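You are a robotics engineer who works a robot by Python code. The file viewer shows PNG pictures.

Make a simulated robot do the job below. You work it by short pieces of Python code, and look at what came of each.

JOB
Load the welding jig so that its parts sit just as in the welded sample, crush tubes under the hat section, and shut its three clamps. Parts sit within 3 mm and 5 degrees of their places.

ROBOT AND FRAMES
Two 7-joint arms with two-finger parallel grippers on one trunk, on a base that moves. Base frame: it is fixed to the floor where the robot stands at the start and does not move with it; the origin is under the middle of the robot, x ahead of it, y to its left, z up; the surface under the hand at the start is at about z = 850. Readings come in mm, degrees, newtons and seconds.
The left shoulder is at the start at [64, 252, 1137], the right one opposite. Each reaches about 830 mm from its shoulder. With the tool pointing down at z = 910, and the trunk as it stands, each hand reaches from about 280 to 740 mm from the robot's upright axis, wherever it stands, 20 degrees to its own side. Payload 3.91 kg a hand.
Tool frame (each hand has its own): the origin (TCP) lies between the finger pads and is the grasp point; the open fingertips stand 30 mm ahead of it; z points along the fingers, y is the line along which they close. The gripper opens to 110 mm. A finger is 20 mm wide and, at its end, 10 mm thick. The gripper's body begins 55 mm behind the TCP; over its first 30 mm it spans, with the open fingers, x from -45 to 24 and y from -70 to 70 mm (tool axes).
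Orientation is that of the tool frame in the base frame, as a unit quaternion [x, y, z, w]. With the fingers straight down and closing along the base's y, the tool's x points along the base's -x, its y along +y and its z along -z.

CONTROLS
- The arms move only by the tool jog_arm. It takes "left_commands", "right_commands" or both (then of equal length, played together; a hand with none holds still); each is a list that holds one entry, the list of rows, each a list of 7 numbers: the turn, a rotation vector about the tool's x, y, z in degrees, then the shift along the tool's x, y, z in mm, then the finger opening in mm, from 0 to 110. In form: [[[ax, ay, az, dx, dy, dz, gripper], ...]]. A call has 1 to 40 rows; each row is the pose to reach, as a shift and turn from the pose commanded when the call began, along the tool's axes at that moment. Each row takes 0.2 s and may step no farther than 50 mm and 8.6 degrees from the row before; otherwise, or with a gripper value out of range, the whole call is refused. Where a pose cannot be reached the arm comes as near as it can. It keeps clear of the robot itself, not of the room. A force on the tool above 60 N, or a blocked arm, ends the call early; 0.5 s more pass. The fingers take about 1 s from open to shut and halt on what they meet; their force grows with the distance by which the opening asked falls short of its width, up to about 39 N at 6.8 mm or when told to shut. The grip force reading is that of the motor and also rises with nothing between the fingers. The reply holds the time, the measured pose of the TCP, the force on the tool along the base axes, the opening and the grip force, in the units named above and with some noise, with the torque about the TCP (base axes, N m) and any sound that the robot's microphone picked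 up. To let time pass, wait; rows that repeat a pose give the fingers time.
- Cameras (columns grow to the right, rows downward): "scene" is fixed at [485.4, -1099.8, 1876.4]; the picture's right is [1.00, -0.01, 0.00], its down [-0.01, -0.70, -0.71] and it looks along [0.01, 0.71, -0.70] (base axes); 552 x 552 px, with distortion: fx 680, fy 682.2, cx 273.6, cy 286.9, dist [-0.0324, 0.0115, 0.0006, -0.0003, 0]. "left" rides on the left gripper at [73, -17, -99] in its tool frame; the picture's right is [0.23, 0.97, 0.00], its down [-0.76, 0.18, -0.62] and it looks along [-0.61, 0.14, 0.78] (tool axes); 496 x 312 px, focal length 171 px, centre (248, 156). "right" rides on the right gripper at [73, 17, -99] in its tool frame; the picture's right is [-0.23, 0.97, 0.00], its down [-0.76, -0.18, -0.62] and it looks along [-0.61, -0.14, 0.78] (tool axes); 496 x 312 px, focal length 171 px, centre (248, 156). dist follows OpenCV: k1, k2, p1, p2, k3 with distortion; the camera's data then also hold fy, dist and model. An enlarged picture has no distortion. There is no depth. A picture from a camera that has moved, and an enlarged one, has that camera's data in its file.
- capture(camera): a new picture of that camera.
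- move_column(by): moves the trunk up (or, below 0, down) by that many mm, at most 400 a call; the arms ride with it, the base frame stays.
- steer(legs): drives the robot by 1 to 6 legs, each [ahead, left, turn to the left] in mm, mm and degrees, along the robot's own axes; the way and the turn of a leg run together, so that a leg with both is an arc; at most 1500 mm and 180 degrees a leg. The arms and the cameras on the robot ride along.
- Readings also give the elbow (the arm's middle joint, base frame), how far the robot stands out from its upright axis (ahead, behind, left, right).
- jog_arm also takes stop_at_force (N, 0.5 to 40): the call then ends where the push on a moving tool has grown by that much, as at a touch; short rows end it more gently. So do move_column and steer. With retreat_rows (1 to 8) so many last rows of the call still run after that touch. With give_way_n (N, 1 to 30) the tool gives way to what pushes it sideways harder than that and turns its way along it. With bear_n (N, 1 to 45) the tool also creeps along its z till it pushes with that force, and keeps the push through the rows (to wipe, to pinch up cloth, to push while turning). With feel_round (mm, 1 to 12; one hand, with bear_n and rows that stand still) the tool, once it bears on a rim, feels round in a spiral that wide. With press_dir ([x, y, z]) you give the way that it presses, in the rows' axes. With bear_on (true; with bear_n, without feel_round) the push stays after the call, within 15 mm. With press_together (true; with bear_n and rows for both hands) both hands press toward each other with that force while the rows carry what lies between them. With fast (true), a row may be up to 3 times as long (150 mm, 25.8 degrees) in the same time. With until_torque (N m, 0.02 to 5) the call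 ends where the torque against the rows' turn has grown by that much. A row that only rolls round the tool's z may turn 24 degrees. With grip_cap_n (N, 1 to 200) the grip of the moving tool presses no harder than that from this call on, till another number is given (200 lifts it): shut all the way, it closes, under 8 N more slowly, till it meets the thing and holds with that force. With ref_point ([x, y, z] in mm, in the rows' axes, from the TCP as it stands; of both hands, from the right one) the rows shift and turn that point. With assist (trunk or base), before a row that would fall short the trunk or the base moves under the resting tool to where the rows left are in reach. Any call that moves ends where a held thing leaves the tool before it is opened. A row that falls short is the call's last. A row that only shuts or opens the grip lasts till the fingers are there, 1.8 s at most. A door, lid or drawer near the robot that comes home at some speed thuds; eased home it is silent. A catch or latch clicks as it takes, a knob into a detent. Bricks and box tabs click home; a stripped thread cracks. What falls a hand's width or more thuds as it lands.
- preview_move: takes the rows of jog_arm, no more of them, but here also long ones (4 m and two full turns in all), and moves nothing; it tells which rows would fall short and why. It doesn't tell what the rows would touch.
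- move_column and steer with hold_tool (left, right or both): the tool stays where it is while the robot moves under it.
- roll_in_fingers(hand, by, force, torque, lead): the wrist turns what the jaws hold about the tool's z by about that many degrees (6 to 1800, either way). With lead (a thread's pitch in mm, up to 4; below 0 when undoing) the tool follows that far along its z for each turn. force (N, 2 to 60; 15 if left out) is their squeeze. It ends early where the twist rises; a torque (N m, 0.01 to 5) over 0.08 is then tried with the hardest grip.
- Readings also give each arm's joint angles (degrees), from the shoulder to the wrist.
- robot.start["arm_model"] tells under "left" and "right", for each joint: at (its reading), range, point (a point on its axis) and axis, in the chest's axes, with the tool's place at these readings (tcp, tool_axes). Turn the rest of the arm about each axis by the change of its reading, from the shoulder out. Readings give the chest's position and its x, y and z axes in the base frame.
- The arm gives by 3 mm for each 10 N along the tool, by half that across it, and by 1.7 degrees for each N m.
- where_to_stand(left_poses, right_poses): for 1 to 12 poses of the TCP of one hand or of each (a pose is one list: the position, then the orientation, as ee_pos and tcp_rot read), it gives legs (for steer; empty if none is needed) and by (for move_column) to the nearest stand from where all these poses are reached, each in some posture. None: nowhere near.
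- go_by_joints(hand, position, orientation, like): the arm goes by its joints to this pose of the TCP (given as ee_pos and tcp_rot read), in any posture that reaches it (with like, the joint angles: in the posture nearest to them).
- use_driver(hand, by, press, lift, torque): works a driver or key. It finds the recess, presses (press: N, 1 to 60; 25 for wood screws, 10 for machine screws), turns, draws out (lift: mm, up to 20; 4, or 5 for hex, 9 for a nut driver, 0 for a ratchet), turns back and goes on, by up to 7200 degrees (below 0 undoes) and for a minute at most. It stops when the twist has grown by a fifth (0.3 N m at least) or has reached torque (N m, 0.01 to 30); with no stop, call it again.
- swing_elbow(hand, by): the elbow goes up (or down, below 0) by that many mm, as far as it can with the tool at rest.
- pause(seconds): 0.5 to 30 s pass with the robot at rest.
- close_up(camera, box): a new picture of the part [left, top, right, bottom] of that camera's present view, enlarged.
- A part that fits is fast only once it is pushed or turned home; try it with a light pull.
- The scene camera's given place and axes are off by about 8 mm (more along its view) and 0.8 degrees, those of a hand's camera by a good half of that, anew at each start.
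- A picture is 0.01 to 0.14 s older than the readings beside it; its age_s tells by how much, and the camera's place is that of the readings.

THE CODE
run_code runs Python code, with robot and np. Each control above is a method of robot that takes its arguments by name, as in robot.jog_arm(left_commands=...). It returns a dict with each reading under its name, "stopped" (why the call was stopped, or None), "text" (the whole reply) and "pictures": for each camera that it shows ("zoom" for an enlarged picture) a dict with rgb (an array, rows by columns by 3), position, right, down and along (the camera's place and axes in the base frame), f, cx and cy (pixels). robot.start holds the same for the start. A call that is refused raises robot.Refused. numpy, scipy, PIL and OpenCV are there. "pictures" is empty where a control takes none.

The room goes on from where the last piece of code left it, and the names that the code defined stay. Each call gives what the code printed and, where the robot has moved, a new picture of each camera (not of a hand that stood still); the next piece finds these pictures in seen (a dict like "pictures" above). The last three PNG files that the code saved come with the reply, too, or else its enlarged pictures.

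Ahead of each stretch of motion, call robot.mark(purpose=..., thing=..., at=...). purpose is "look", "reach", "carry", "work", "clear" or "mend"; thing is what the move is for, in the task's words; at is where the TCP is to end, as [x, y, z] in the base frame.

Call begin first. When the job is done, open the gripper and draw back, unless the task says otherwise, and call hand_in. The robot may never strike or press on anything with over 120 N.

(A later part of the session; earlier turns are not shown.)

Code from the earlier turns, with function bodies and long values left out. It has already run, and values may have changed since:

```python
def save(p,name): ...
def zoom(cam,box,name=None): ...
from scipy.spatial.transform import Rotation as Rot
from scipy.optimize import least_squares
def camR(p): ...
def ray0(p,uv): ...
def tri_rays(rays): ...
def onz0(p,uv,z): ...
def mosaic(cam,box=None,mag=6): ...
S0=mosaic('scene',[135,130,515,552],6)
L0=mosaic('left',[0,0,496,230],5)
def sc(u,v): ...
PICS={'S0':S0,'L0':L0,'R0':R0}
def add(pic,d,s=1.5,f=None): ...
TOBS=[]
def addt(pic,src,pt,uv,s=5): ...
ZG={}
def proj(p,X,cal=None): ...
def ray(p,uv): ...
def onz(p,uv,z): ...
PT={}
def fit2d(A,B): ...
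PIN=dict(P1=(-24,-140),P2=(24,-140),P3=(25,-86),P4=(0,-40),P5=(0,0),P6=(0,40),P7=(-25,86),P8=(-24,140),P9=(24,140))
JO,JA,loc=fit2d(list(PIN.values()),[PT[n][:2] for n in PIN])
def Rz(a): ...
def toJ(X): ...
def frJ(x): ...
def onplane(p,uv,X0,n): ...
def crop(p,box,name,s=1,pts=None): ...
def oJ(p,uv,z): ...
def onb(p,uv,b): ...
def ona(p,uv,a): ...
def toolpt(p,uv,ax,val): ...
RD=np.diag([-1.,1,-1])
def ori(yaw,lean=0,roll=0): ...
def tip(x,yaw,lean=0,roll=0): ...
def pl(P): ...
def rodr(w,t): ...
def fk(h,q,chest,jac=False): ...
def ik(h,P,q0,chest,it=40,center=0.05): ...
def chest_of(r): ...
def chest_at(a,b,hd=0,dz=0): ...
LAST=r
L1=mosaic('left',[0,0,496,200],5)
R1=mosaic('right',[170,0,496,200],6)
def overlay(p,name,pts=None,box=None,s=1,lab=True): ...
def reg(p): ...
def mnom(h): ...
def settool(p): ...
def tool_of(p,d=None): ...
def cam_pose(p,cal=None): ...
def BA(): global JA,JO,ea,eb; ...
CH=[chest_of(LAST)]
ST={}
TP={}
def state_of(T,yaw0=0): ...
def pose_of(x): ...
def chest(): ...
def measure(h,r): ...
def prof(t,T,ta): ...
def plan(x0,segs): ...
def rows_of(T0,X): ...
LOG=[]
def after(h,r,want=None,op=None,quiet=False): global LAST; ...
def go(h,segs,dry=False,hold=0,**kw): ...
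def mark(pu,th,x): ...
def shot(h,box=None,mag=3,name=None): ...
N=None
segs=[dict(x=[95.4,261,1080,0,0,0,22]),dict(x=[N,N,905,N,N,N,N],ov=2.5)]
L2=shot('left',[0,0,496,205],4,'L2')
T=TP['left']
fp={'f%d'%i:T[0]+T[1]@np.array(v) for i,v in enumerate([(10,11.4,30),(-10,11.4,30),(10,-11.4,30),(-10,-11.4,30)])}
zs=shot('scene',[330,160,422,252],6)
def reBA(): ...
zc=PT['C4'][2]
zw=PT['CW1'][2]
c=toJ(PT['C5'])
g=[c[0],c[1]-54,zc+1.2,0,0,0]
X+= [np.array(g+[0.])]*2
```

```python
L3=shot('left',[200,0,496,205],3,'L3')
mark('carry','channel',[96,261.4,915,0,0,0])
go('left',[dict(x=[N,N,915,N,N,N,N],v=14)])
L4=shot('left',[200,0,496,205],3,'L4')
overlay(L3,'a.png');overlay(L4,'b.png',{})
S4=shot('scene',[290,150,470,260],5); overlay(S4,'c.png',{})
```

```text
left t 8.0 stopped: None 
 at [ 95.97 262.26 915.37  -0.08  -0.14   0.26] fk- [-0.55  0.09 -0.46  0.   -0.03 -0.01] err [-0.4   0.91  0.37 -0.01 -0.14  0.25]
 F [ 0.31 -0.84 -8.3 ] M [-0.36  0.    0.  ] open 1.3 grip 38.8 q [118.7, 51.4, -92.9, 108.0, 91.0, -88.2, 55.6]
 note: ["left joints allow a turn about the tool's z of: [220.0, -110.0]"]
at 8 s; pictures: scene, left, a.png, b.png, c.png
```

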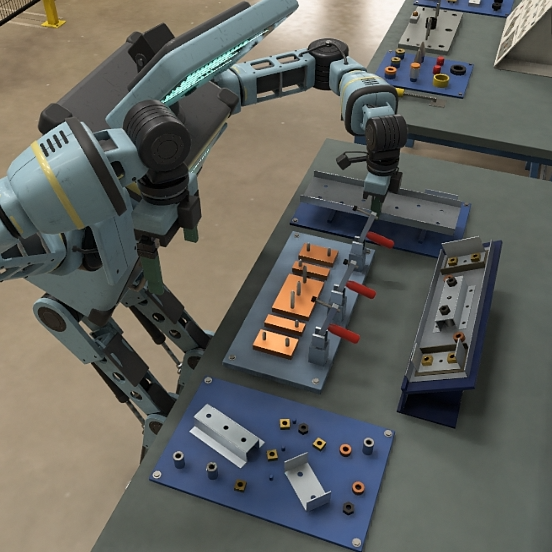

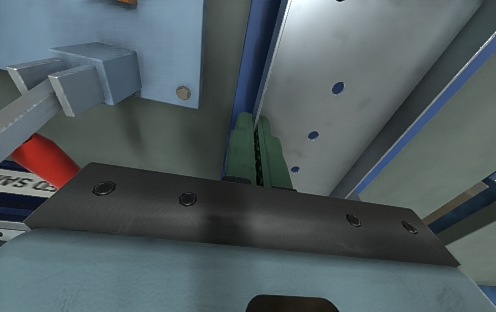

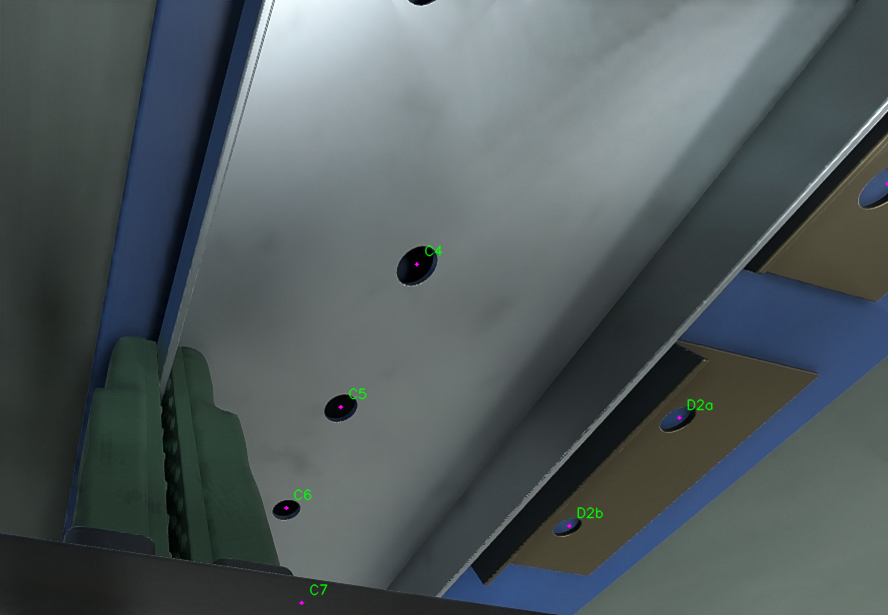

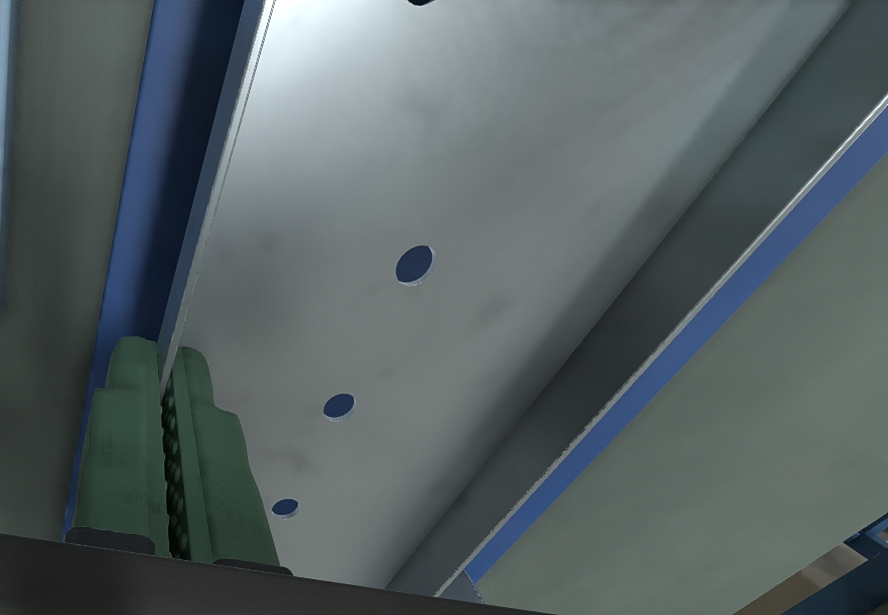

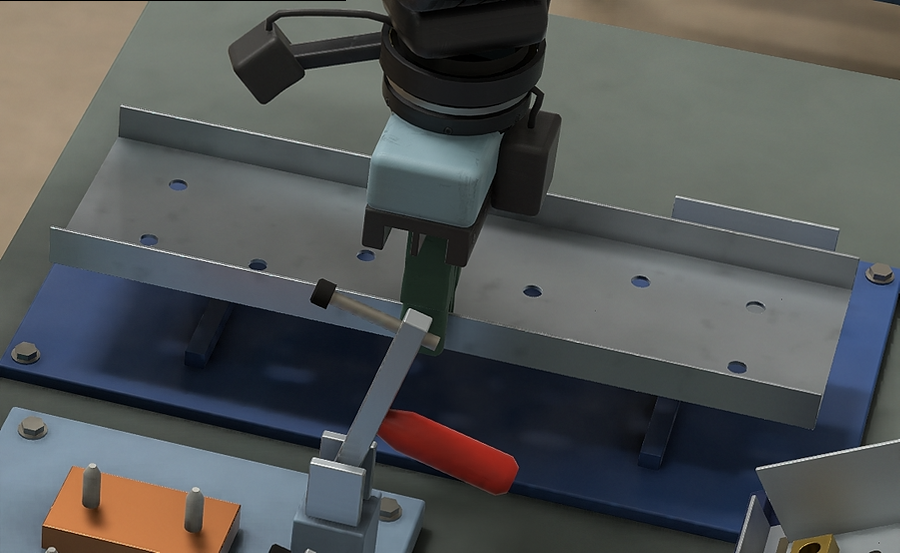

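```python
print('pad3',toJ(tri_rays([ray(S0,sc(1049,376)),ray(L1,(1811,506)),ray(R1,(1899,684))])[0]),'pad2',toJ(tri_rays([ray(S0,sc(1005,631)),ray(L1,(1137,443)),ray(R1,(1346,824))])[0]),'pad1',toJ(tri_rays([ray(S0,sc(852,808)),ray(L1,(513,166)),ray(L0,(213,554))])[0]))
print('end3',toJ(tri_rays([ray(S0,sc(1141,401)),ray(L1,(1713,642)),ray(R1,(1823,782))])[0]),'end2',toJ(tri_rays([ray(S0,sc(1044,633)),ray(L1,(1126,511)),ray(R1,(1341,861))])[0]),'end1',toJ(tri_rays([ray(S0,sc(956,840)),ray(L1,(572,385)),ray(L0,(234,668))])[0]))
print('h3',toJ(tri_rays([ray(S0,sc(1218,548)),ray(L1,(1558,647)),ray(R1,(1590,781))])[0]),'h2',toJ(tri_rays([ray(S0,sc(1131,785)),ray(L1,(1126,553)),ray(R1,(1207,848))])[0]),'h1',toJ(tri_rays([ray(S0,sc(1053,996)),ray(L1,(743,468)),ray(L0,(421,650))])[0]))
def seg(a,b,r,st=4):
    a=np.array(a,float);b=np.array(b,float);n=int(np.linalg.norm(b-a)/st)+2
    return np.c_[np.linspace(a,b,n),np.full(n,r)]
def clamp_pts(b):
    dz=0 if b else -18
    L=[seg([72 if b else 93,b,1021+dz-(0 if b else 5)],[121,b,1009+dz],8),seg([88,b,927+dz],[112,b,1016+dz],8),seg([102,b,961+dz],[156,b,947+dz],10)]
    for a_ in (76,102):
        for b_ in (-13,0,13): L.append(seg([a_,b+b_,863],[a_,b+b_,938+dz],3))
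    return np.vstack(L)
OBST=np.vstack([clamp_pts(b) for b in (-140,0,140)])
SAMP=np.array([toJ(tri_rays([ray(S0,sc(1464,544)),ray(L1,(1504,884))])[0]),toJ(tri_rays([ray(S0,sc(1461,570)),ray(L1,(1524,843))])[0])]);print('sample',SAMP)
def hand_boxes(h,op):
    s=-1 if h=='left' else 1; o=op/2
    return [(-10,10,o,o+10,2,30),(-10,10,-o-10,-o,2,30),(-12,12,o,o+16,-55,2),(-12,12,-o-16,-o,-55,2),(-24,24,-58,58,-112,-54),(-46,-22,-22,22,-125,-60),(-44,44,-44,44,-240,-108),(58,98,s*17-20,s*17+20,-132,-88),(20,70,s*17-15,s*17+15,-135,-110)]
def clear(h,X,extra=(),obst=None):
    ob=OBST if obst is None else obst; W=frJ(ob[:,:3]); out=[]
    X=[ST[h]]+list(X)
    for x0,x1 in zip(X[:-1],X[1:]):
        m=1e9
        for s in (.33,.67,1):
            x=x0+(x1-x0)*s; p,R=pose_of(x); Q=(W-p)@R
            for b in hand_boxes(h,x[6])+list(extra):
                b=np.array(b,float).reshape(3,2); d=np.linalg.norm(np.maximum(np.maximum(b[:,0]-Q,Q-b[:,1]),0),axis=1)-ob[:,3]; m=min(m,d.min())
        out.append(round(float(m)))
    return out
chan=[(-181,181,-2,110,12,34)]
segs=[dict(x=[80,N,1062,N,N,N,N],v=32),dict(x=[-80,0,N,-90,0,0,N],ov=3,w=6.5,v=30,ta=3),dict(x=[N,N,975,N,N,N,N],ov=3,v=28),dict(x=[-54,0,945,N,N,N,N],ov=2.2,v=18,ta=2)]
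X=plan(ST['left'],segs); print(clear('left',X,chan)); go('left',segs,dry=True)
```

```text
pad3 [  72.44  139.08 1023.02] pad2 [  97.46  -18.35 1015.85] pad1 [  72.26 -140.54 1022.2 ]
end3 [ 112.71  140.8  1019.1 ] end2 [ 112.81  -17.89 1018.99] end1 [ 112.73 -140.63 1019.26]
h3 [155.3  140.09 947.69] h2 [155.44 -18.1  948.26] h1 [ 155.48 -140.52  947.76]
sample [[258.13 160.89 963.9 ]
 [258.53 179.31 933.6 ]]
[57, 57, 58, 70, 90, 102, 88, 65, 43, 32, 29, 29, 29, 29, 29, 29, 35, 32, 29, 32, 33, 34, 35, 32, 20, 17]
[[  95.6  262.3  919.1   -0.1   -0.1    0.3    0. ]
 [  93.4  262.3  938.8   -0.1   -0.1    0.3    0. ]
 [  90.1  262.3  969.4   -0.1   -0.1    0.3    0. ]
 [  86.7  262.3 1000.7   -0.1   -0.1    0.3    0. ]
 [  82.8  261.4 1031.8   -0.4   -0.1    0.3    0. ]
 [  75.7  253.9 1055.4   -2.9   -0.1    0.3    0. ]
 [  65.3  238.1 1062.    -8.3   -0.1    0.2    0. ]
 [  53.9  219.5 1062.   -14.7   -0.1    0.2    0. ]
 [  42.6  200.9 1062.   -21.1   -0.1    0.2    0. ]
 [  31.2  182.3 1062.   -27.5   -0.1    0.2    0. ]
 [  19.8  163.6 1062.   -33.9   -0.1    0.2    0. ]
 [   8.5  145.  1062.   -40.3   -0.1    0.1    0. ]
 [  -2.9  126.4 1062.   -46.7   -0.1    0.1    0. ]
 [ -14.3  107.7 1062.   -53.1   -0.1    0.1    0. ]
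 [ -25.6   89.1 1062.   -59.5   -0.     0.1    0. ]
 [ -37.    70.5 1062.   -65.8   -0.     0.1    0. ]
 [ -48.4   51.8 1062.   -72.2   -0.     0.1    0. ]
 [ -59.8   33.2 1062.   -78.6   -0.     0.     0. ]
 [ -70.7   15.2 1060.6  -84.8   -0.     0.     0. ]
 [ -78.     3.4 1047.3  -88.8   -0.     0.     0. ]
 [ -80.     0.  1021.5  -90.    -0.     0.     0. ]
 [ -80.     0.   994.6  -90.     0.     0.     0. ]
 [ -76.     0.   973.3  -90.     0.     0.     0. ]
 [ -65.4    0.   958.1  -90.     0.     0.     0. ]
 [ -56.     0.   947.4  -90.     0.     0.     0. ]
 [ -54.     0.   945.   -90.     0.     0.     0. ]]
every row is in reach
at 8 s; pictures: scene
```

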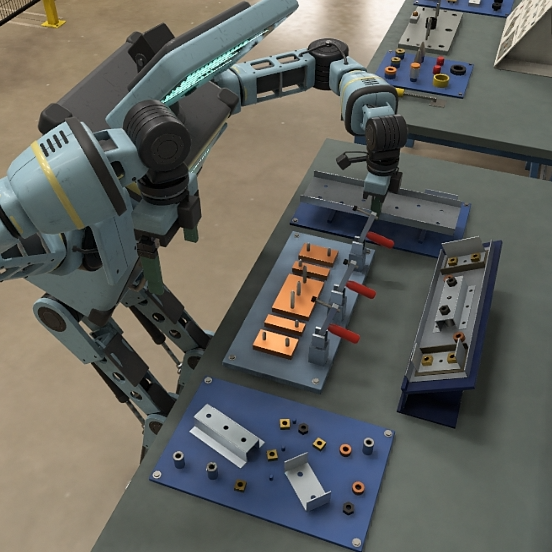

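```python
def clamp_pts(b):
    L=[seg([72,b,1022] if abs(b)>50 else [97,b,1016],[121,b,1009],8),seg([88,b,927],[112,b,1016],8),seg([102,b,961],[156,b,947],10)]
    for a_ in (76,102):
        for b_ in (-13,0,13): L.append(seg([a_,b+b_,863],[a_,b+b_,938],3))
    return np.vstack(L)
OBST=np.vstack([clamp_pts(b) for b in (-140,-18,140)])
segs[-1]['x'][2]=938; segs[-1]['x'][5]=-0.4
print(clear('left',plan(ST['left'],segs),chan))
mark('carry','channel',[-54,0,938,-90,0,0])
go('left',segs)
L5=shot('left',[200,0,496,205],3,'L5')
S5=shot('scene',[225,195,385,375],6)
overlay(L5,'a.png',{n:PT[n] for n in PIN}); overlay(S5,'b.png',{n:np.r_[PT[n][:2],936] for n in PIN})
```

```text
[57, 57, 58, 70, 91, 101, 86, 63, 41, 30, 28, 28, 28, 28, 28, 29, 34, 29, 27, 32, 33, 34, 38, 29, 19, 17]
left t 13.7 stopped: None 
 at [-53.97  -2.43 935.33 -90.21  -0.53  -0.1 ] fk- [-0.8   1.37 -2.77  0.08 -0.13  0.17] err [ 0.03 -2.43 -2.67 -0.21 -0.53  0.3 ]
 F [-0.16  0.15 -8.1 ] M [0.03 0.42 0.03] open 1.3 grip 39.5 q [119.4, 12.0, -89.6, 118.9, 93.0, -90.2, 15.9]
 note: ["left joints allow a turn about the tool's z of: [180.0, -150.0]"]
at 14 s; pictures: scene, left, a.png, b.png
```

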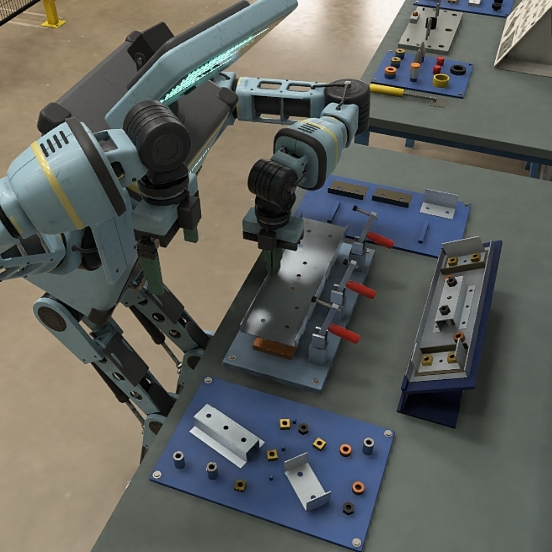

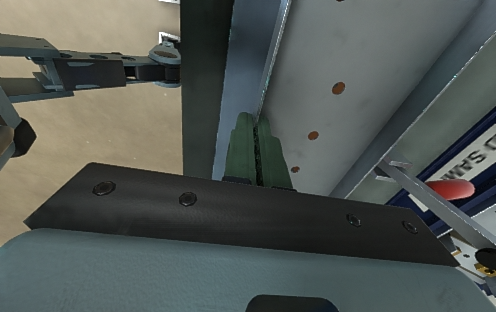

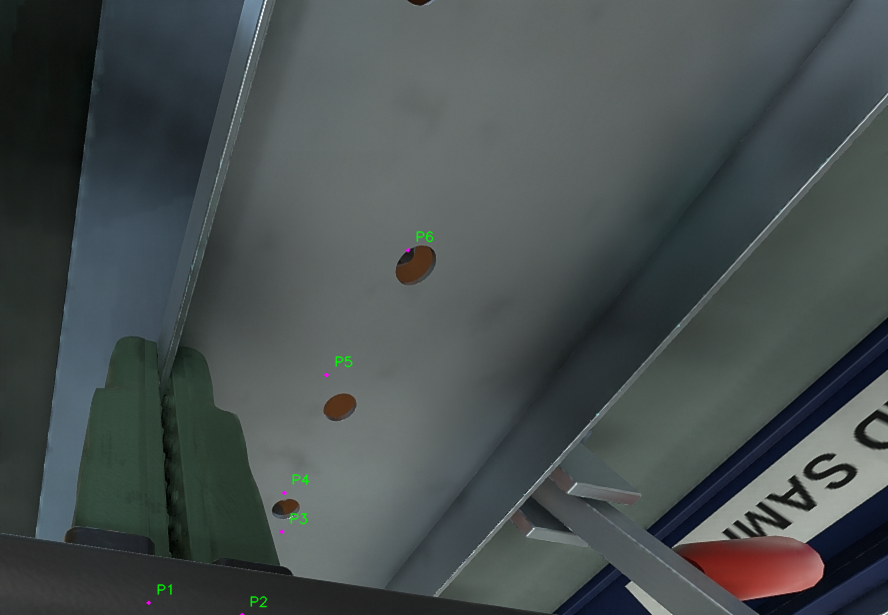

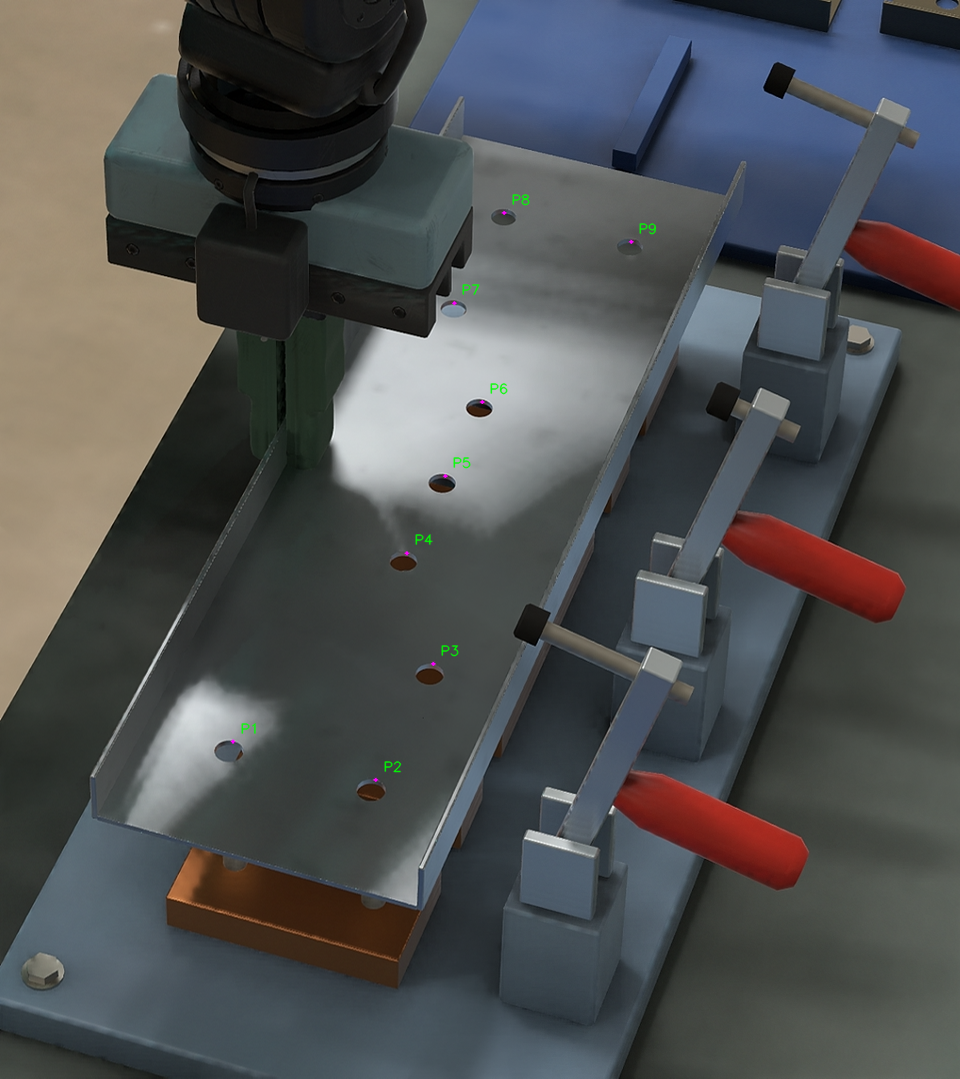

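```python
def fitpose(model,obs,x0,prior=None,free=(0,1,2,3,4,5)):
    # x = a,b,z, rot about a, b, z (deg) in jig frame
    x0=np.array(x0,float); free=list(free)
    def full(y): x=x0.copy();x[free]=y;return x
    def W(x,m): return frJ(x[:3]+Rz(x[5])@Rot.from_rotvec(np.radians([x[3],x[4],0])).apply(np.array(m,float)))
    def res(y):
        x=full(y); r=[(proj(p,W(x,model[n]))-uv)/s for p,d,s in obs for n,uv in d.items()]
        if prior is not None: r.append((x-x0)/prior)
        return np.concatenate(r)
    s=least_squares(res,x0[free]); print(' fit',full(s.x),'res',s.fun.round(1)); return full(s.x)
MC={n:(*v,0) for n,v in PIN.items()}
o1=(S5,dict(P1=(228.5,751),P2=(371,790),P3=(429.5,673.5),P4=(403.5,560.5),P5=(442,483),P6=(479.5,408),P7=(453,309),P8=(503.5,217),P9=(629.5,247.5)),1)
o2=(L5,dict(P6=(415.5,265),P5=(340,406.5),P4=(286,508.5)),1.5)
x=fitpose(MC,[o1,o2],[0,0,935,0,0,0]); fitpose(MC,[o1],[0,0,935,0,0,0]); print(ST['left'])
```

```text
fit [ -0.27  -1.6  933.71   0.55   0.32  -0.25] res [ 0.4 -0.3  0.  -0.3  0.   0.4 -0.2  0.5 -0.   0.  -0.3 -0.   0.3 -0.2 -0.1  0.3  0.2 -0.4  0.2 -0.3 -0.2  0.3 -0.5  0.1]
 fit [  0.31  -3.5  935.59   0.44   0.31  -0.22] res [ 0.1 -0.3  0.1 -0.3  0.1  0.4 -0.3  0.5 -0.1 -0.  -0.3 -0.1  0.2 -0.2 -0.2  0.3  0.4 -0.4]
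[-53.97  -2.43 935.33 -90.21  -0.53  -0.1    0.  ]
at 14 s; pictures: none, as the robot has not moved
```

```python
def objT(x): return frJ(x[:3]),Rz(JA+x[5])@Rot.from_rotvec(np.radians([x[3],x[4],0])).as_matrix()
def inhand(h,x):
    p,R=pose_of(ST[h]); o,Ro=objT(np.array(x,float)); return R.T@(o-p),R.T@Ro
def for_obj(h,G,xt):
    o,Ro=objT(np.array(xt,float)); R=Ro@G[1].T; return list(state_of((o-R@G[0],R),ST[h][3]))
G=inhand('left',x)
t1=for_obj('left',G,[0,0,931,0,0,0]); t2=for_obj('left',G,[0,0,878.5,0,0,0]); print(np.array(t1),np.array(t2))
mark('carry','channel',t2)
go('left',[dict(x=t1+[N],n=2),dict(x=t2+[N],v=5,ov=0.5)],stop_at_force=7)
L6=shot('left',[200,0,496,205],3,'L6')
S6=shot('scene',[225,210,385,390],6)
overlay(L6,'a.png',{n:PT[n] for n in PIN}); overlay(S6,'b.png',{n:np.r_[PT[n][:2],880.3] for n in PIN})
```

```text
[-53.71  -1.05 932.33 -89.96   0.02  -0.42] [-53.71  -1.05 879.83 -89.96   0.02  -0.42]
left t 15.3 stopped: stopped in row 6 (left hand): the force on the tool changed by as much as was asked; the commanded pose now lies on the row's line, as far along as the tool got 
 at [-54.91  -0.11 924.45 -90.23   0.3   -0.96] fk- [-0.14 -0.14 -1.26 -0.09  0.04  0.05] err [-1.19  0.94 44.62 -0.27  0.27 -0.53]
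 F [ 1.1  -2.68 -7.7 ] M [-0.11  0.39 -0.06] open 1.3 grip 39.1 q [118.4, 12.7, -90.5, 120.3, 90.4, -89.0, 16.4]
 note: ["left joints allow a turn about the tool's z of: [180.0, -150.0]", "stopped in row 6 (left hand): the force on the tool changed by as much as was asked; the commanded pose now lies on the row's line, as far along as the tool got"]
at 15 s; pictures: scene, left, a.png, b.png
```

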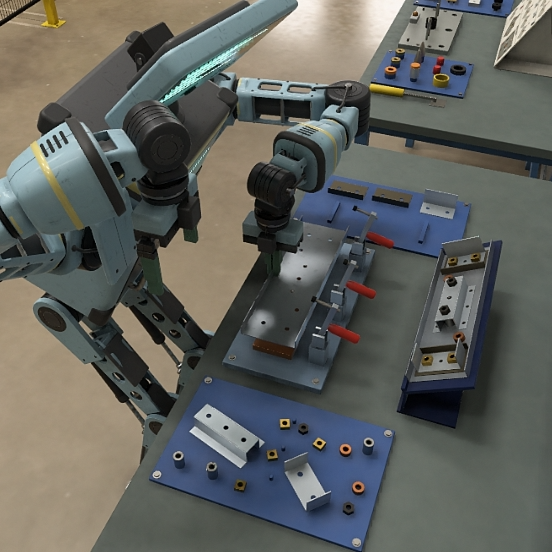

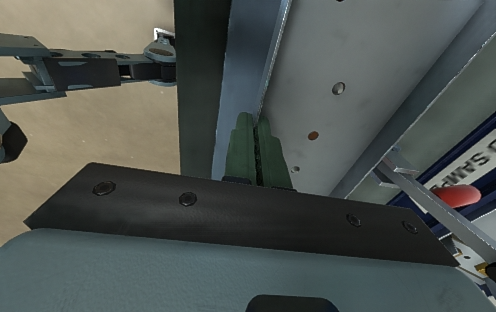

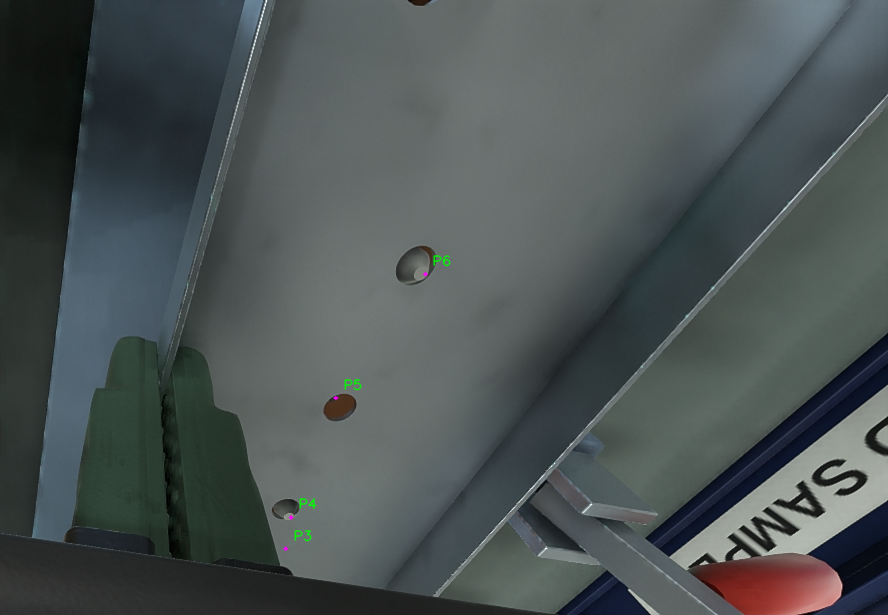

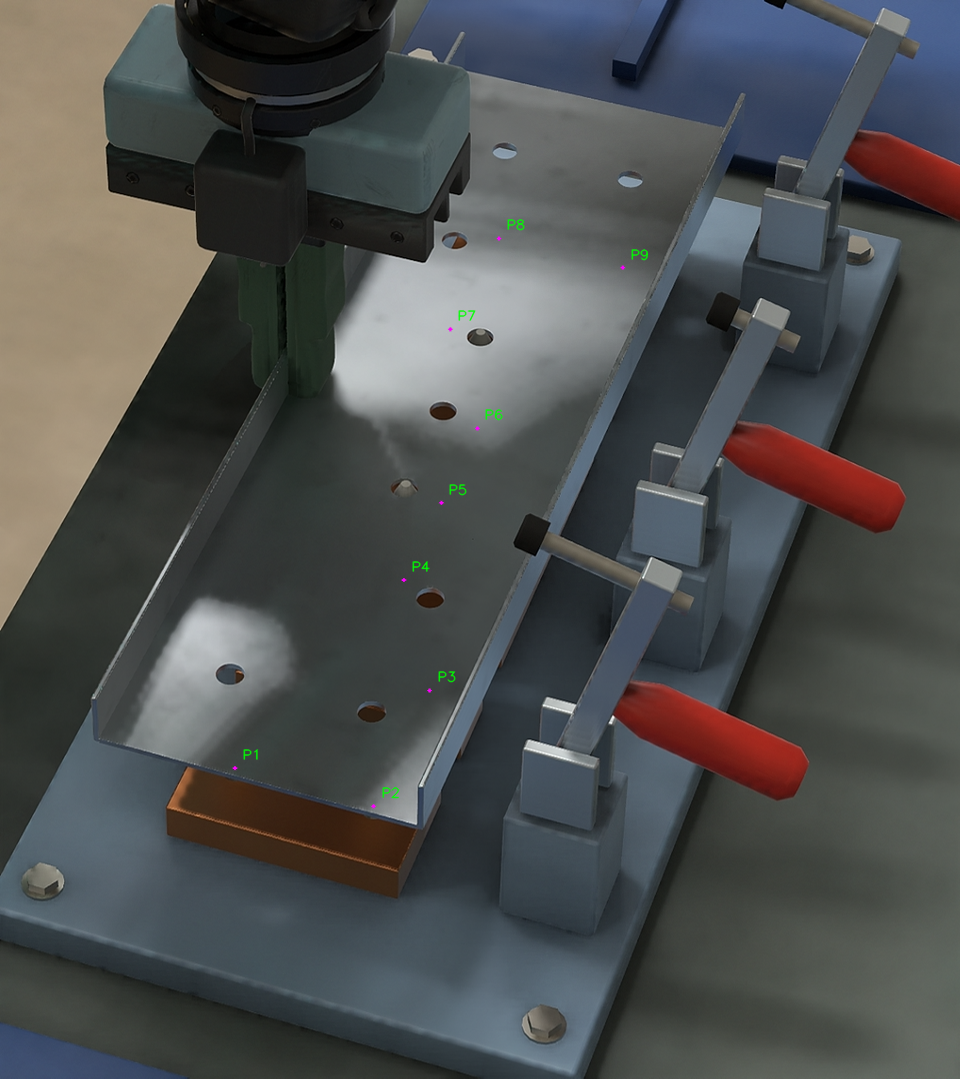

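```python
o1=(S6,dict(P1=(230,674),P2=(371.5,712),P3=(430,597.5),P5=(443,410.5),P6=(480,337),P7=(454.5,241),P8=(505,150),P9=(631,179)),1)
o2=(L6,dict(P6=(415.5,265),P5=(340,406.5),P4=(286,508.5)),1.5)
x=fitpose(MC,[o1,o2],[0,0,925,0,0,0])
p=shot('left',[285,70,360,180],6); overlay(p,'a.png',{n:PT[n] for n in PIN},s=1.5)
overlay(S6,'b.png',{n:PT[n] for n in PIN},box=[360,300,520,520],s=4)
```

```text
fit [ -0.53   0.69 923.27  -0.24  -0.64  -0.41] res [-0.1  0.2 -0.5 -0.3 -0.4  0.4 -0.4  0.4 -0.1  0.3  0.  -0.6 -0.4  0.6 -1.   0.   1.7 -0.2  0.9  0.1  0.4 -0.3]
at 15 s; pictures: a.png, b.png
```

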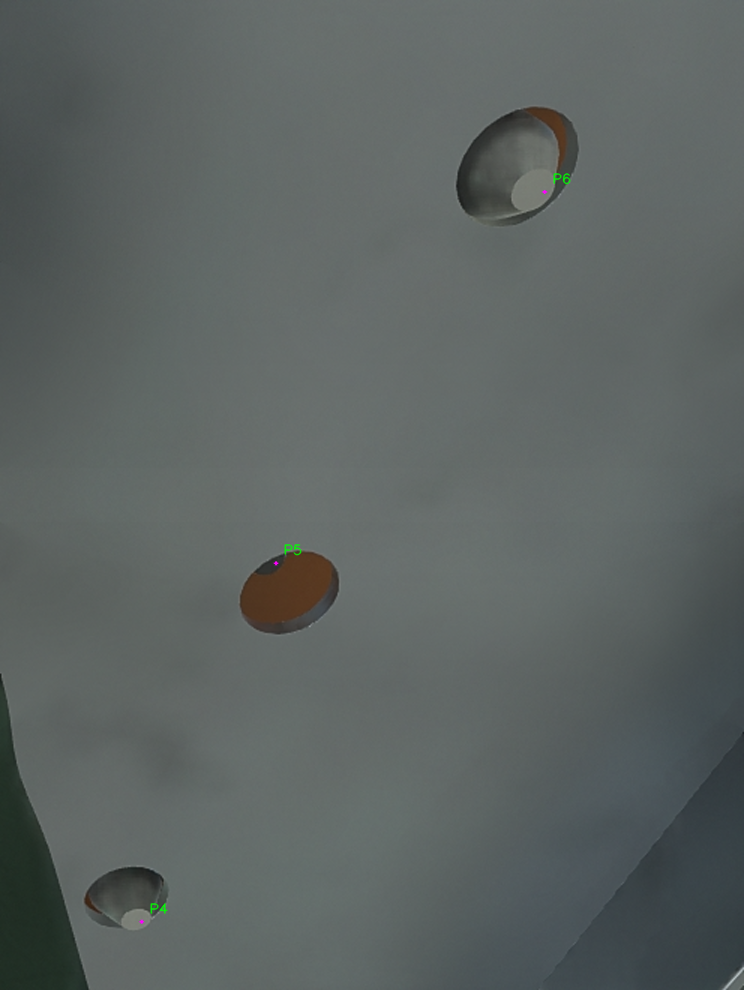

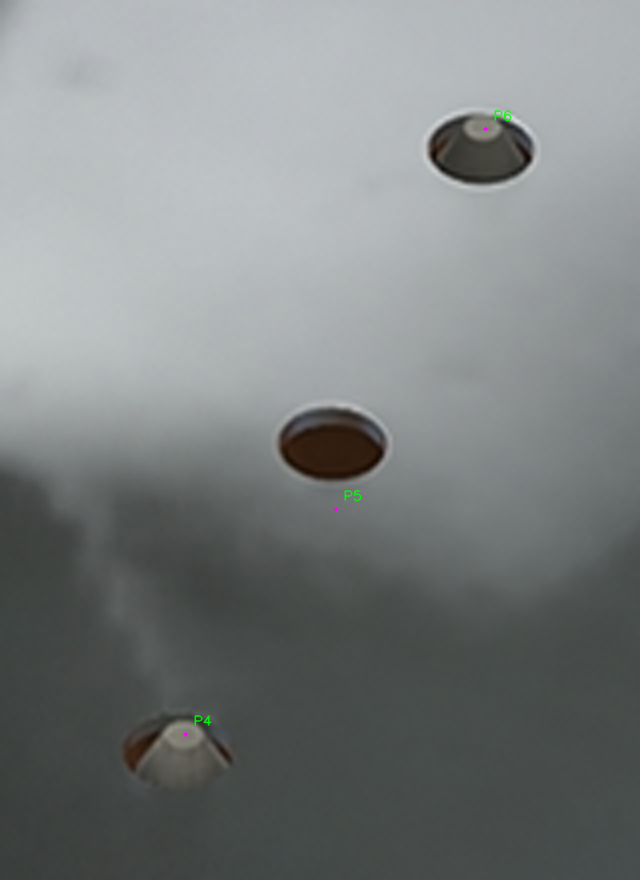

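```python
x=np.array([-0.5,0.9,924,-0.2,-0.45,-0.4])
G=inhand('left',x)
t1=for_obj('left',G,[0,0,921,0,0,0]); t2=for_obj('left',G,[0,0,879,0,0,0])
go('left',[dict(x=t1+[N],n=2),dict(x=t2+[N],v=5,ov=1)],stop_at_force=12)
L6=shot('left',[200,0,496,205],3,'L6')
S6=shot('scene',[225,210,385,390],6)
overlay(L6,'a.png',{n:PT[n] for n in PIN}); overlay(S6,'b.png',{n:np.r_[PT[n][:2],880.3] for n in PIN})
```

```text
left t 17.8 stopped: None 
 at [-53.73  -0.6  882.99 -89.67   0.03  -0.71] fk- [-0.66 -0.23 -2.19 -0.02 -0.04  0.12] err [ 0.66  0.79  3.12  0.16 -0.06 -0.2 ]
 F [ 0.29 -1.07 -0.7 ] M [-0.02  0.36 -0.19] open 1.3 grip 38.3 q [114.3, 12.3, -94.8, 119.3, 84.8, -86.7, 16.7]
 note: ["left joints allow a turn about the tool's z of: [180.0, -160.0]"]
at 18 s; pictures: scene, left, a.png, b.png
```

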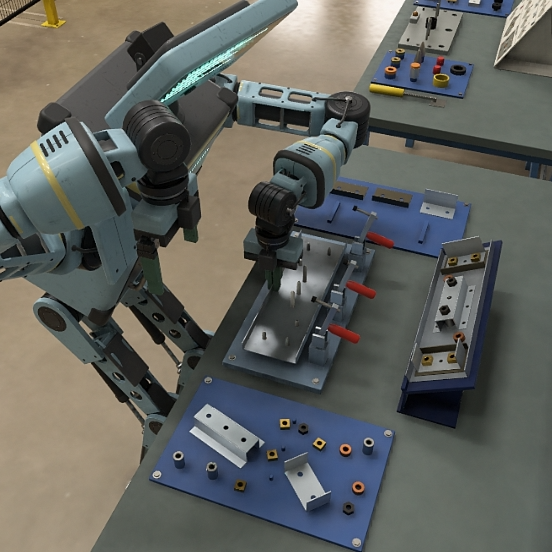

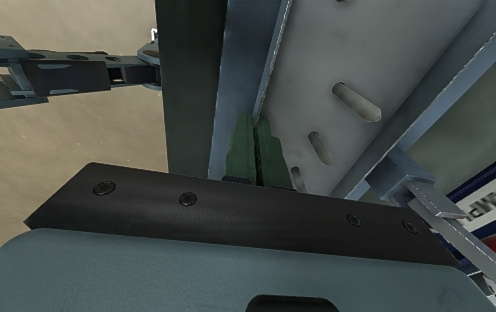

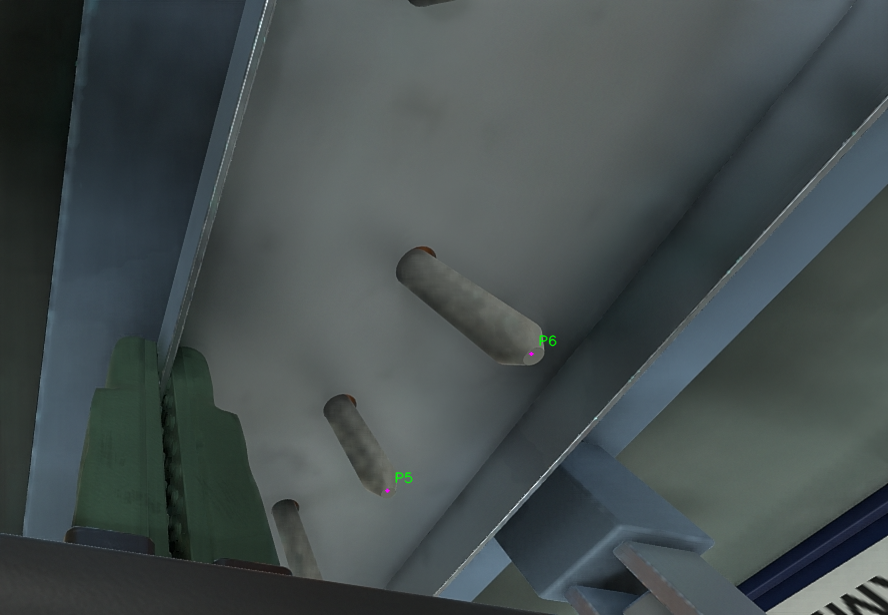

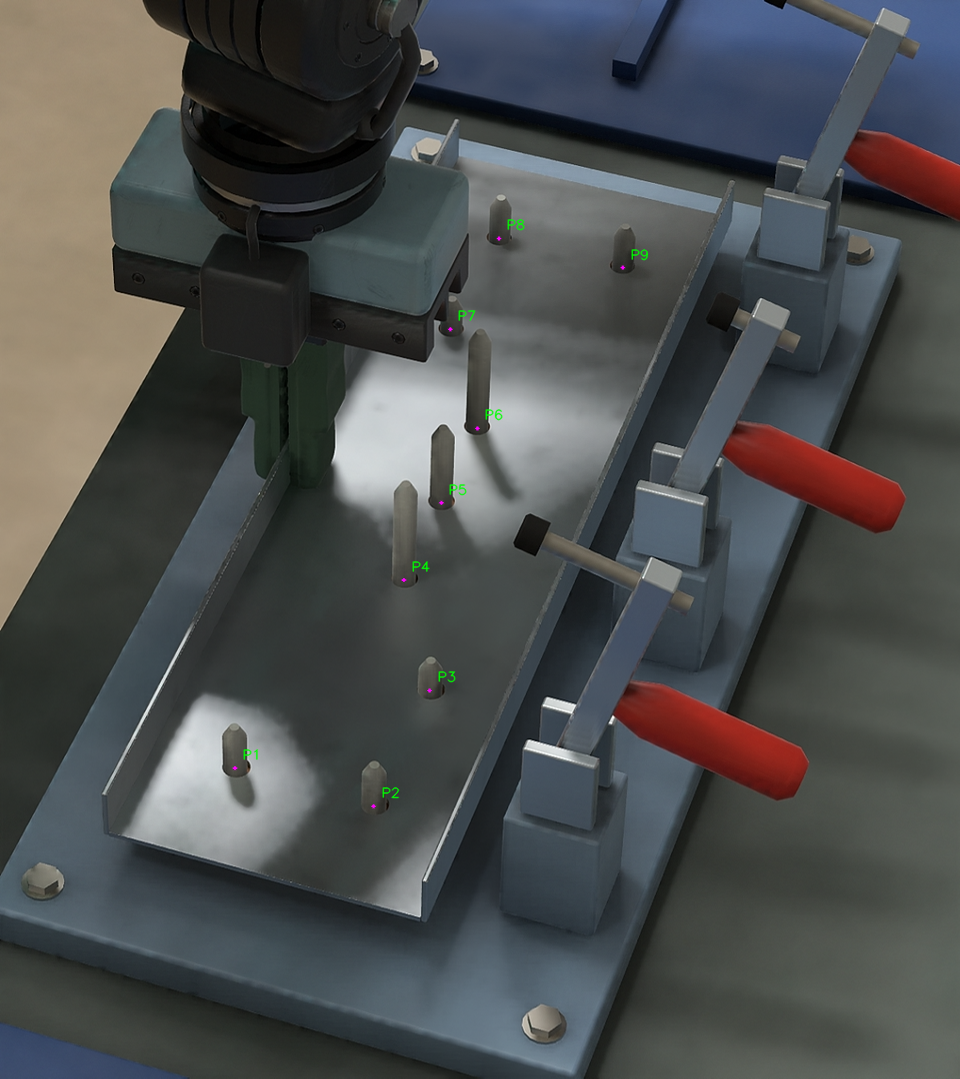

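```python
def c2(u,v): return (1130+(u+.5)/2-.5,280+(v+.5)/2-.5)
def triJ(*a):
    X,e=tri_rays([ray(p,uv) for p,uv in a]); return toJ(X),np.round(e,1)
print(triJ((L2,(1650,321)),(L3,(760,272)),(S0,c2(481,228))))
print(triJ((L2,(1604,420)),(L3,(706,359)),(S0,c2(585,229))))
print(triJ((L2,(1385,693)),(L3,(487,585)),(S0,c2(1024,320))))
print(triJ((L1,(2472,150)),(S0,c2(56,139))))
print('Ltop',triJ((L1,(2061,769)),(S0,c2(1225,152))),triJ((L1,(1941,883)),(S0,c2(1618,231))))
print({n:toJ(PT[n]) for n in ['D1a','D1b','D2a','D2b','LA','LB']})
def release(h,op,n=1):
    x=ST[h].copy(); x[6]=op; return [x]*n
X=release('left',16)
X+=plan(X[-1],[dict(x=[N,N,955,N,N,N,N],v=30),dict(x=[-7,391,N,-180,0,0,N],ov=3),dict(x=[N,N,897,N,N,N,N],ov=3,v=25)])
print(clear('left',X)); go('left',X,dry=True)
```

```text
(array([ 38.88, 391.7 , 872.05]), array([0.3, 0.3, 0. ]))
(array([ 59.55, 397.4 , 873.21]), array([0.2, 0.2, 0.2]))
(array([151.13, 398.52, 872.67]), array([0.4, 0.5, 0.2]))
(array([-52.57, 390.54, 872.84]), array([0., 0.]))
Ltop (array([181.9, 431.2, 899.8]), array([0.1, 0.1])) (array([261.35, 432.39, 899.02]), array([0.1, 0.1]))
{'D1a': array([-31.16, 417.73, 858.67]), 'D1b': array([ 16.98, 418.09, 858.67]), 'D2a': array([ 81.25, 425.24, 858.67]), 'D2b': array([129.16, 425.47, 858.67]), 'LA': array([197.57, 411.46, 858.67]), 'LB': array([245.47, 411.62, 858.67])}
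[76, 76, 80, 85, 86, 85, 64, 48, 42, 43, 53, 73, 96, 121, 148, 173, 189, 191]
[[ -53.7   -0.6  883.   -89.7    0.    -0.7   16. ]
 [ -53.7   -0.6  886.4  -89.7    0.    -0.7   16. ]
 [ -53.7   -0.6  904.6  -89.7    0.    -0.7   16. ]
 [ -53.2    3.8  932.2  -90.7    0.    -0.7   16. ]
 [ -50.6   25.5  951.1  -95.7    0.    -0.7   16. ]
 [ -46.7   58.6  955.  -103.3    0.    -0.6   16. ]
 [ -42.7   92.2  955.  -111.1    0.    -0.5   16. ]
 [ -38.6  125.9  955.  -118.9    0.    -0.5   16. ]
 [ -34.6  159.6  955.  -126.6    0.    -0.4   16. ]
 [ -30.6  193.3  955.  -134.4    0.    -0.4   16. ]
 [ -26.6  227.   955.  -142.2    0.    -0.3   16. ]
 [ -22.6  260.7  955.  -149.9    0.    -0.2   16. ]
 [ -18.5  294.4  955.  -157.7    0.    -0.2   16. ]
 [ -14.5  328.   955.  -165.5    0.    -0.1   16. ]
 [ -10.5  361.4  949.3 -173.2    0.    -0.1   16. ]
 [  -7.7  385.2  926.8 -178.7    0.    -0.    16. ]
 [  -7.   391.   903.8 -180.     0.    -0.    16. ]
 [  -7.   391.   897.  -180.     0.     0.    16. ]]
every row is in reach
at 18 s; pictures: scene
```

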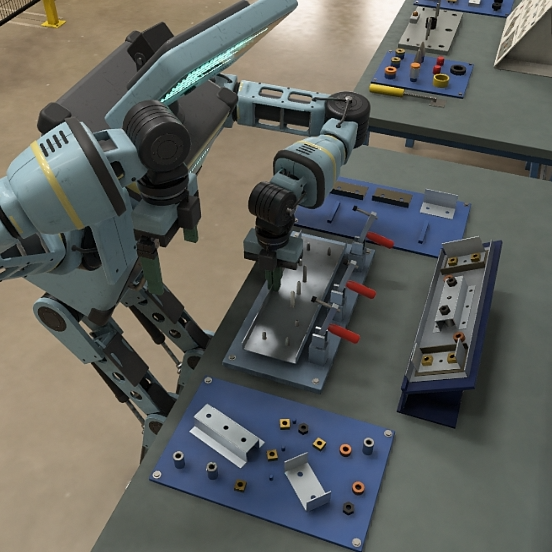

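```python
g=[-7,391,862,-179.45,0,0]
X=release('left',16)
X+=plan(X[-1],[dict(x=[N,N,940,N,N,N,N],v=30),dict(x=[g[0],g[1],N,g[3],0,0,N],ov=2),dict(x=g+[N],ov=2.5,v=25)])
print(clear('left',X))
mark('reach','first lipped plate',g)
go('left',X)
L7=shot('left',[60,0,420,205],3,'L7')
overlay(L7,'a.png')
```

```text
[76, 77, 83, 85, 86, 73, 53, 40, 39, 43, 59, 81, 106, 132, 159, 182, 192, 188, 187, 187]
left t 23.2 stopped: None 
 at [ -10.03  391.76  860.82 -179.13    0.39   -0.14] fk- [ 0.16  0.18 -2.7  -0.    0.13 -0.  ] err [-3.03  0.76 -1.18  0.32  0.39 -0.14]
 F [-0.06 -0.13  0.  ] M [ 0.03  0.03 -0.02] open 16.0 grip 0.1 q [105.4, 80.2, -89.2, 123.8, 83.1, -82.8, -136.0]
 note: ["left joints allow a turn about the tool's z of: [30.0, -300.0]"]
at 23 s; pictures: scene, left, a.png
```

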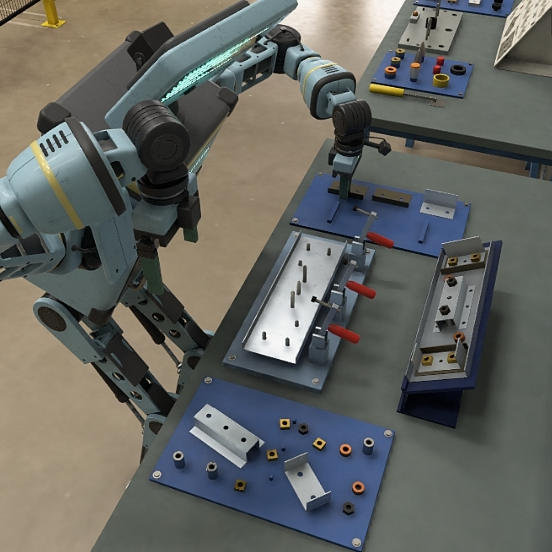

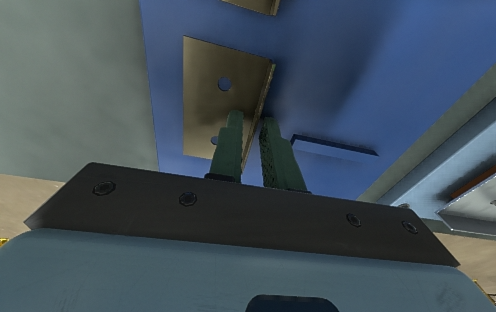

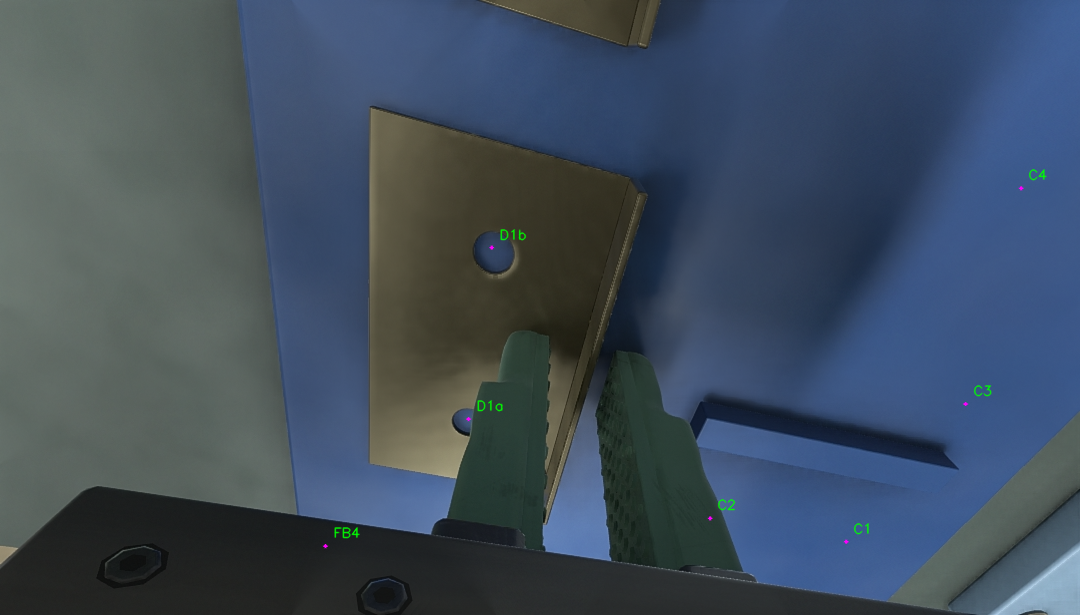

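```python
add('L7',dict(D1b=(494.5,252.5),D1a=(467,421.5),LP2=(644,194),LP3=(644,46)),1.2)
add('L2',dict(LP2=(1650,321),LP3=(1604,420),LP4=(1385,693)),2); add('S0',dict(LP2=c2(481,228),LP3=c2(585,229),LP4=c2(1024,320)),1.2)
for n in ('LP2','LP3','LP4'): ZG[n]='lip'
add('L6',dict(P6=(533.5,355),P5=(386,492)),1.2)
reBA()
CMD={h:ST[h].copy() for h in ST}
def upd(h,r,want):
    x=ST[h]; F=np.linalg.norm(r[h+'_contact_force']); c=np.array(want,float).copy()
    if r['stopped']:
        if np.linalg.norm(c[:2]-x[:2])<4 and np.abs(c[3:6]-x[3:6]).max()<2: c[2]=x[2]
        else: c=x.copy()
    elif F<2.5: c[:6]=x[:6]+np.clip(0.35*(c[:6]-x[:6]),-np.array([.3,.3,.3,.03,.03,.03]),[.3,.3,.3,.03,.03,.03])
    CMD[h]=c
def go(h,segs,dry=False,hold=0,**kw):
    X=plan(CMD[h],segs) if isinstance(segs[0],dict) else list(segs)
    X=X+[X[-1]]*hold; rows=rows_of(pose_of(CMD[h]),X)
    if dry:
        if dry>1: print(np.array(X).round(1))
        t=robot.preview_move(**{h+'_commands':[rows]})['text']; print(len(rows),t); return t
    r=robot.jog_arm(**{h+'_commands':[rows]},**kw); after(h,r,X[-1],X[-1][6]); upd(h,r,X[-1]); return r
def safe(h,X,extra=(),mind=8,**kw):
    c=clear(h,X,extra); t=go(h,X,dry=True); print(' clearance',min(c))
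    assert min(c)>=mind and t.startswith('every row'),(c,t)
    return go(h,X,**kw)
def grip(h,op,n=1,x=None):
    x=(CMD[h] if x is None else np.r_[x[:6],0]).copy(); x[6]=op; return [x]*n
print(ST['left'],toJ(PT['D1a']),toJ(PT['D1b']),toJ(PT['LP2']))
```

```text
cost 81.20098915236093 636
{'scene': array([-2.38, -6.64, -1.27,  0.33, -0.45, -0.32]), 'left': array([-2.63,  3.08, 11.5 ,  0.16, -0.  ,  0.64]), 'right': array([ 2.06, -1.84, -4.02, -0.19,  0.55,  0.4 ])}
[[1.54 1.19 1.66 0.05 0.06 0.06]
 [0.28 0.34 0.45 0.07 0.06 0.07]
 [0.43 0.41 0.63 0.07 0.06 0.07]]
S0 rms 0.55 None [('JB4', array([-0.1,  2.6]))]
L0 rms 0.46 [ 0.14 -0.45 -0.08 -0.01 -0.01 -0.07] []
R0 rms 0.53 [ 0.32  0.37  0.11  0.01 -0.   -0.03] []
L1 rms 0.37 [-0.05  0.39  0.41  0.04  0.01  0.  ] []
R1 rms 0.48 [-0.08 -0.11  0.05  0.   -0.01  0.03] []
L2 rms 0.41 [-0.42 -0.11 -0.28 -0.01  0.01  0.04] []
L7 rms 0.53 [ 0.23 -0.   -0.04  0.   -0.    0.01] []
L6 rms 0.49 [-0.13 -0.12 -0.17 -0.    0.    0.  ] []
[('L0', [3.0, 5.0]), ('L0', [4.0, -5.0]), ('L0', [-2.0, 1.0]), ('L0', [-2.0, 2.0]), ('R0', [3.0, -3.0]), ('R0', [4.0, -1.0]), ('R0', [-7.0, -1.0]), ('R0', [-6.0, 2.0]), ('R0', [-0.0, 1.0]), ('R0', [0.0, 2.0]), ('R0', [5.0, -0.0]), ('S0', [-0.0, -8.0]), ('S0', [-5.0, -7.0]), ('S0', [-5.0, -0.0]), ('L2', [-2.0, -1.0]), ('L2', [-2.0, -0.0]), ('L2', [3.0, 5.0])]
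{'P5': (917.1, 0.6), 'blk': (878.7, 0.5), 'c': (868.0, 0.6), 'cu': (866.7, 0.6), 'cw': (885.4, 0.7), 'd': (859.1, 0.6), 'hh': (886.8, 0.6), 'hx': (865.8, 0.6), 'jb': (868.5, 0.6), 'lip': (873.2, 0.7), 'pb': (895.6, 0.6), 'pe': (900.8, 0.6), 'pt': (927.0, 0.6), 'sq': (865.8, 0.6), 'tb': (860.4, 0.6), 'tu': (884.2, 0.6), 'u': (888.7, 0.6)}
[539.1  -86.33] -20.36327520222999 [[-24.1, -140.1], [24.0, -140.2], [24.8, -85.7], [0.1, -40.1], [0.1, -0.2], [0.4, 39.9], [-25.3, 86.1], [-24.1, 140.1], [24.0, 140.2]]
[  -9.58  391.82  860.82 -179.16    0.39   -0.14   16.  ] [-31.11 417.8  859.12] [ 16.91 417.61 859.12] [ 38.55 390.49 873.21]
at 23 s; pictures: none, as the robot has not moved
```

```python
h='left'
g=[-9,391,861,-180,0,0]
X=grip(h,0,2,g)
hv=[2,-113.2,911,0,0,0]
X+=plan(X[-1],[dict(x=[N,N,950,N,N,N,N],v=25),dict(x=[-10,hv[1],N,0,0,0,N],ov=4,w=8.3),dict(x=hv+[N],ov=2.5,v=18)])
dbl=[(-50,50,-58,3,16,35)]
mark('carry','first lipped plate',hv)
safe(h,X,dbl)
L8=shot('left',[130,0,330,190],4,'L8'); S8=shot('scene',[232,280,324,372],6)
overlay(L8,'a.png',{n:PT[n] for n in PIN}); overlay(S8,'b.png',{n:np.r_[PT[n][:2],909] for n in ('P1','P2')},s=1.5)
```

```text
30 every row is in reach
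 clearance 16
left t 29.4 stopped: None 
 at [   2.7  -115.94  907.71   -0.15   -0.02   -0.16] fk- [ 0.1   0.68 -2.15  0.03 -0.16 -0.02] err [ 0.7  -2.74 -3.29 -0.15 -0.02 -0.16]
 F [-0.2   0.25 -1.6 ] M [0.02 0.02 0.01] open 0.9 grip 38.9 q [118.4, -6.6, -93.9, 89.1, 92.0, -86.1, 94.6]
 note: ["left joints allow a turn about the tool's z of: [260.0, -80.0]"]
at 29 s; pictures: scene, left, a.png, b.png
```

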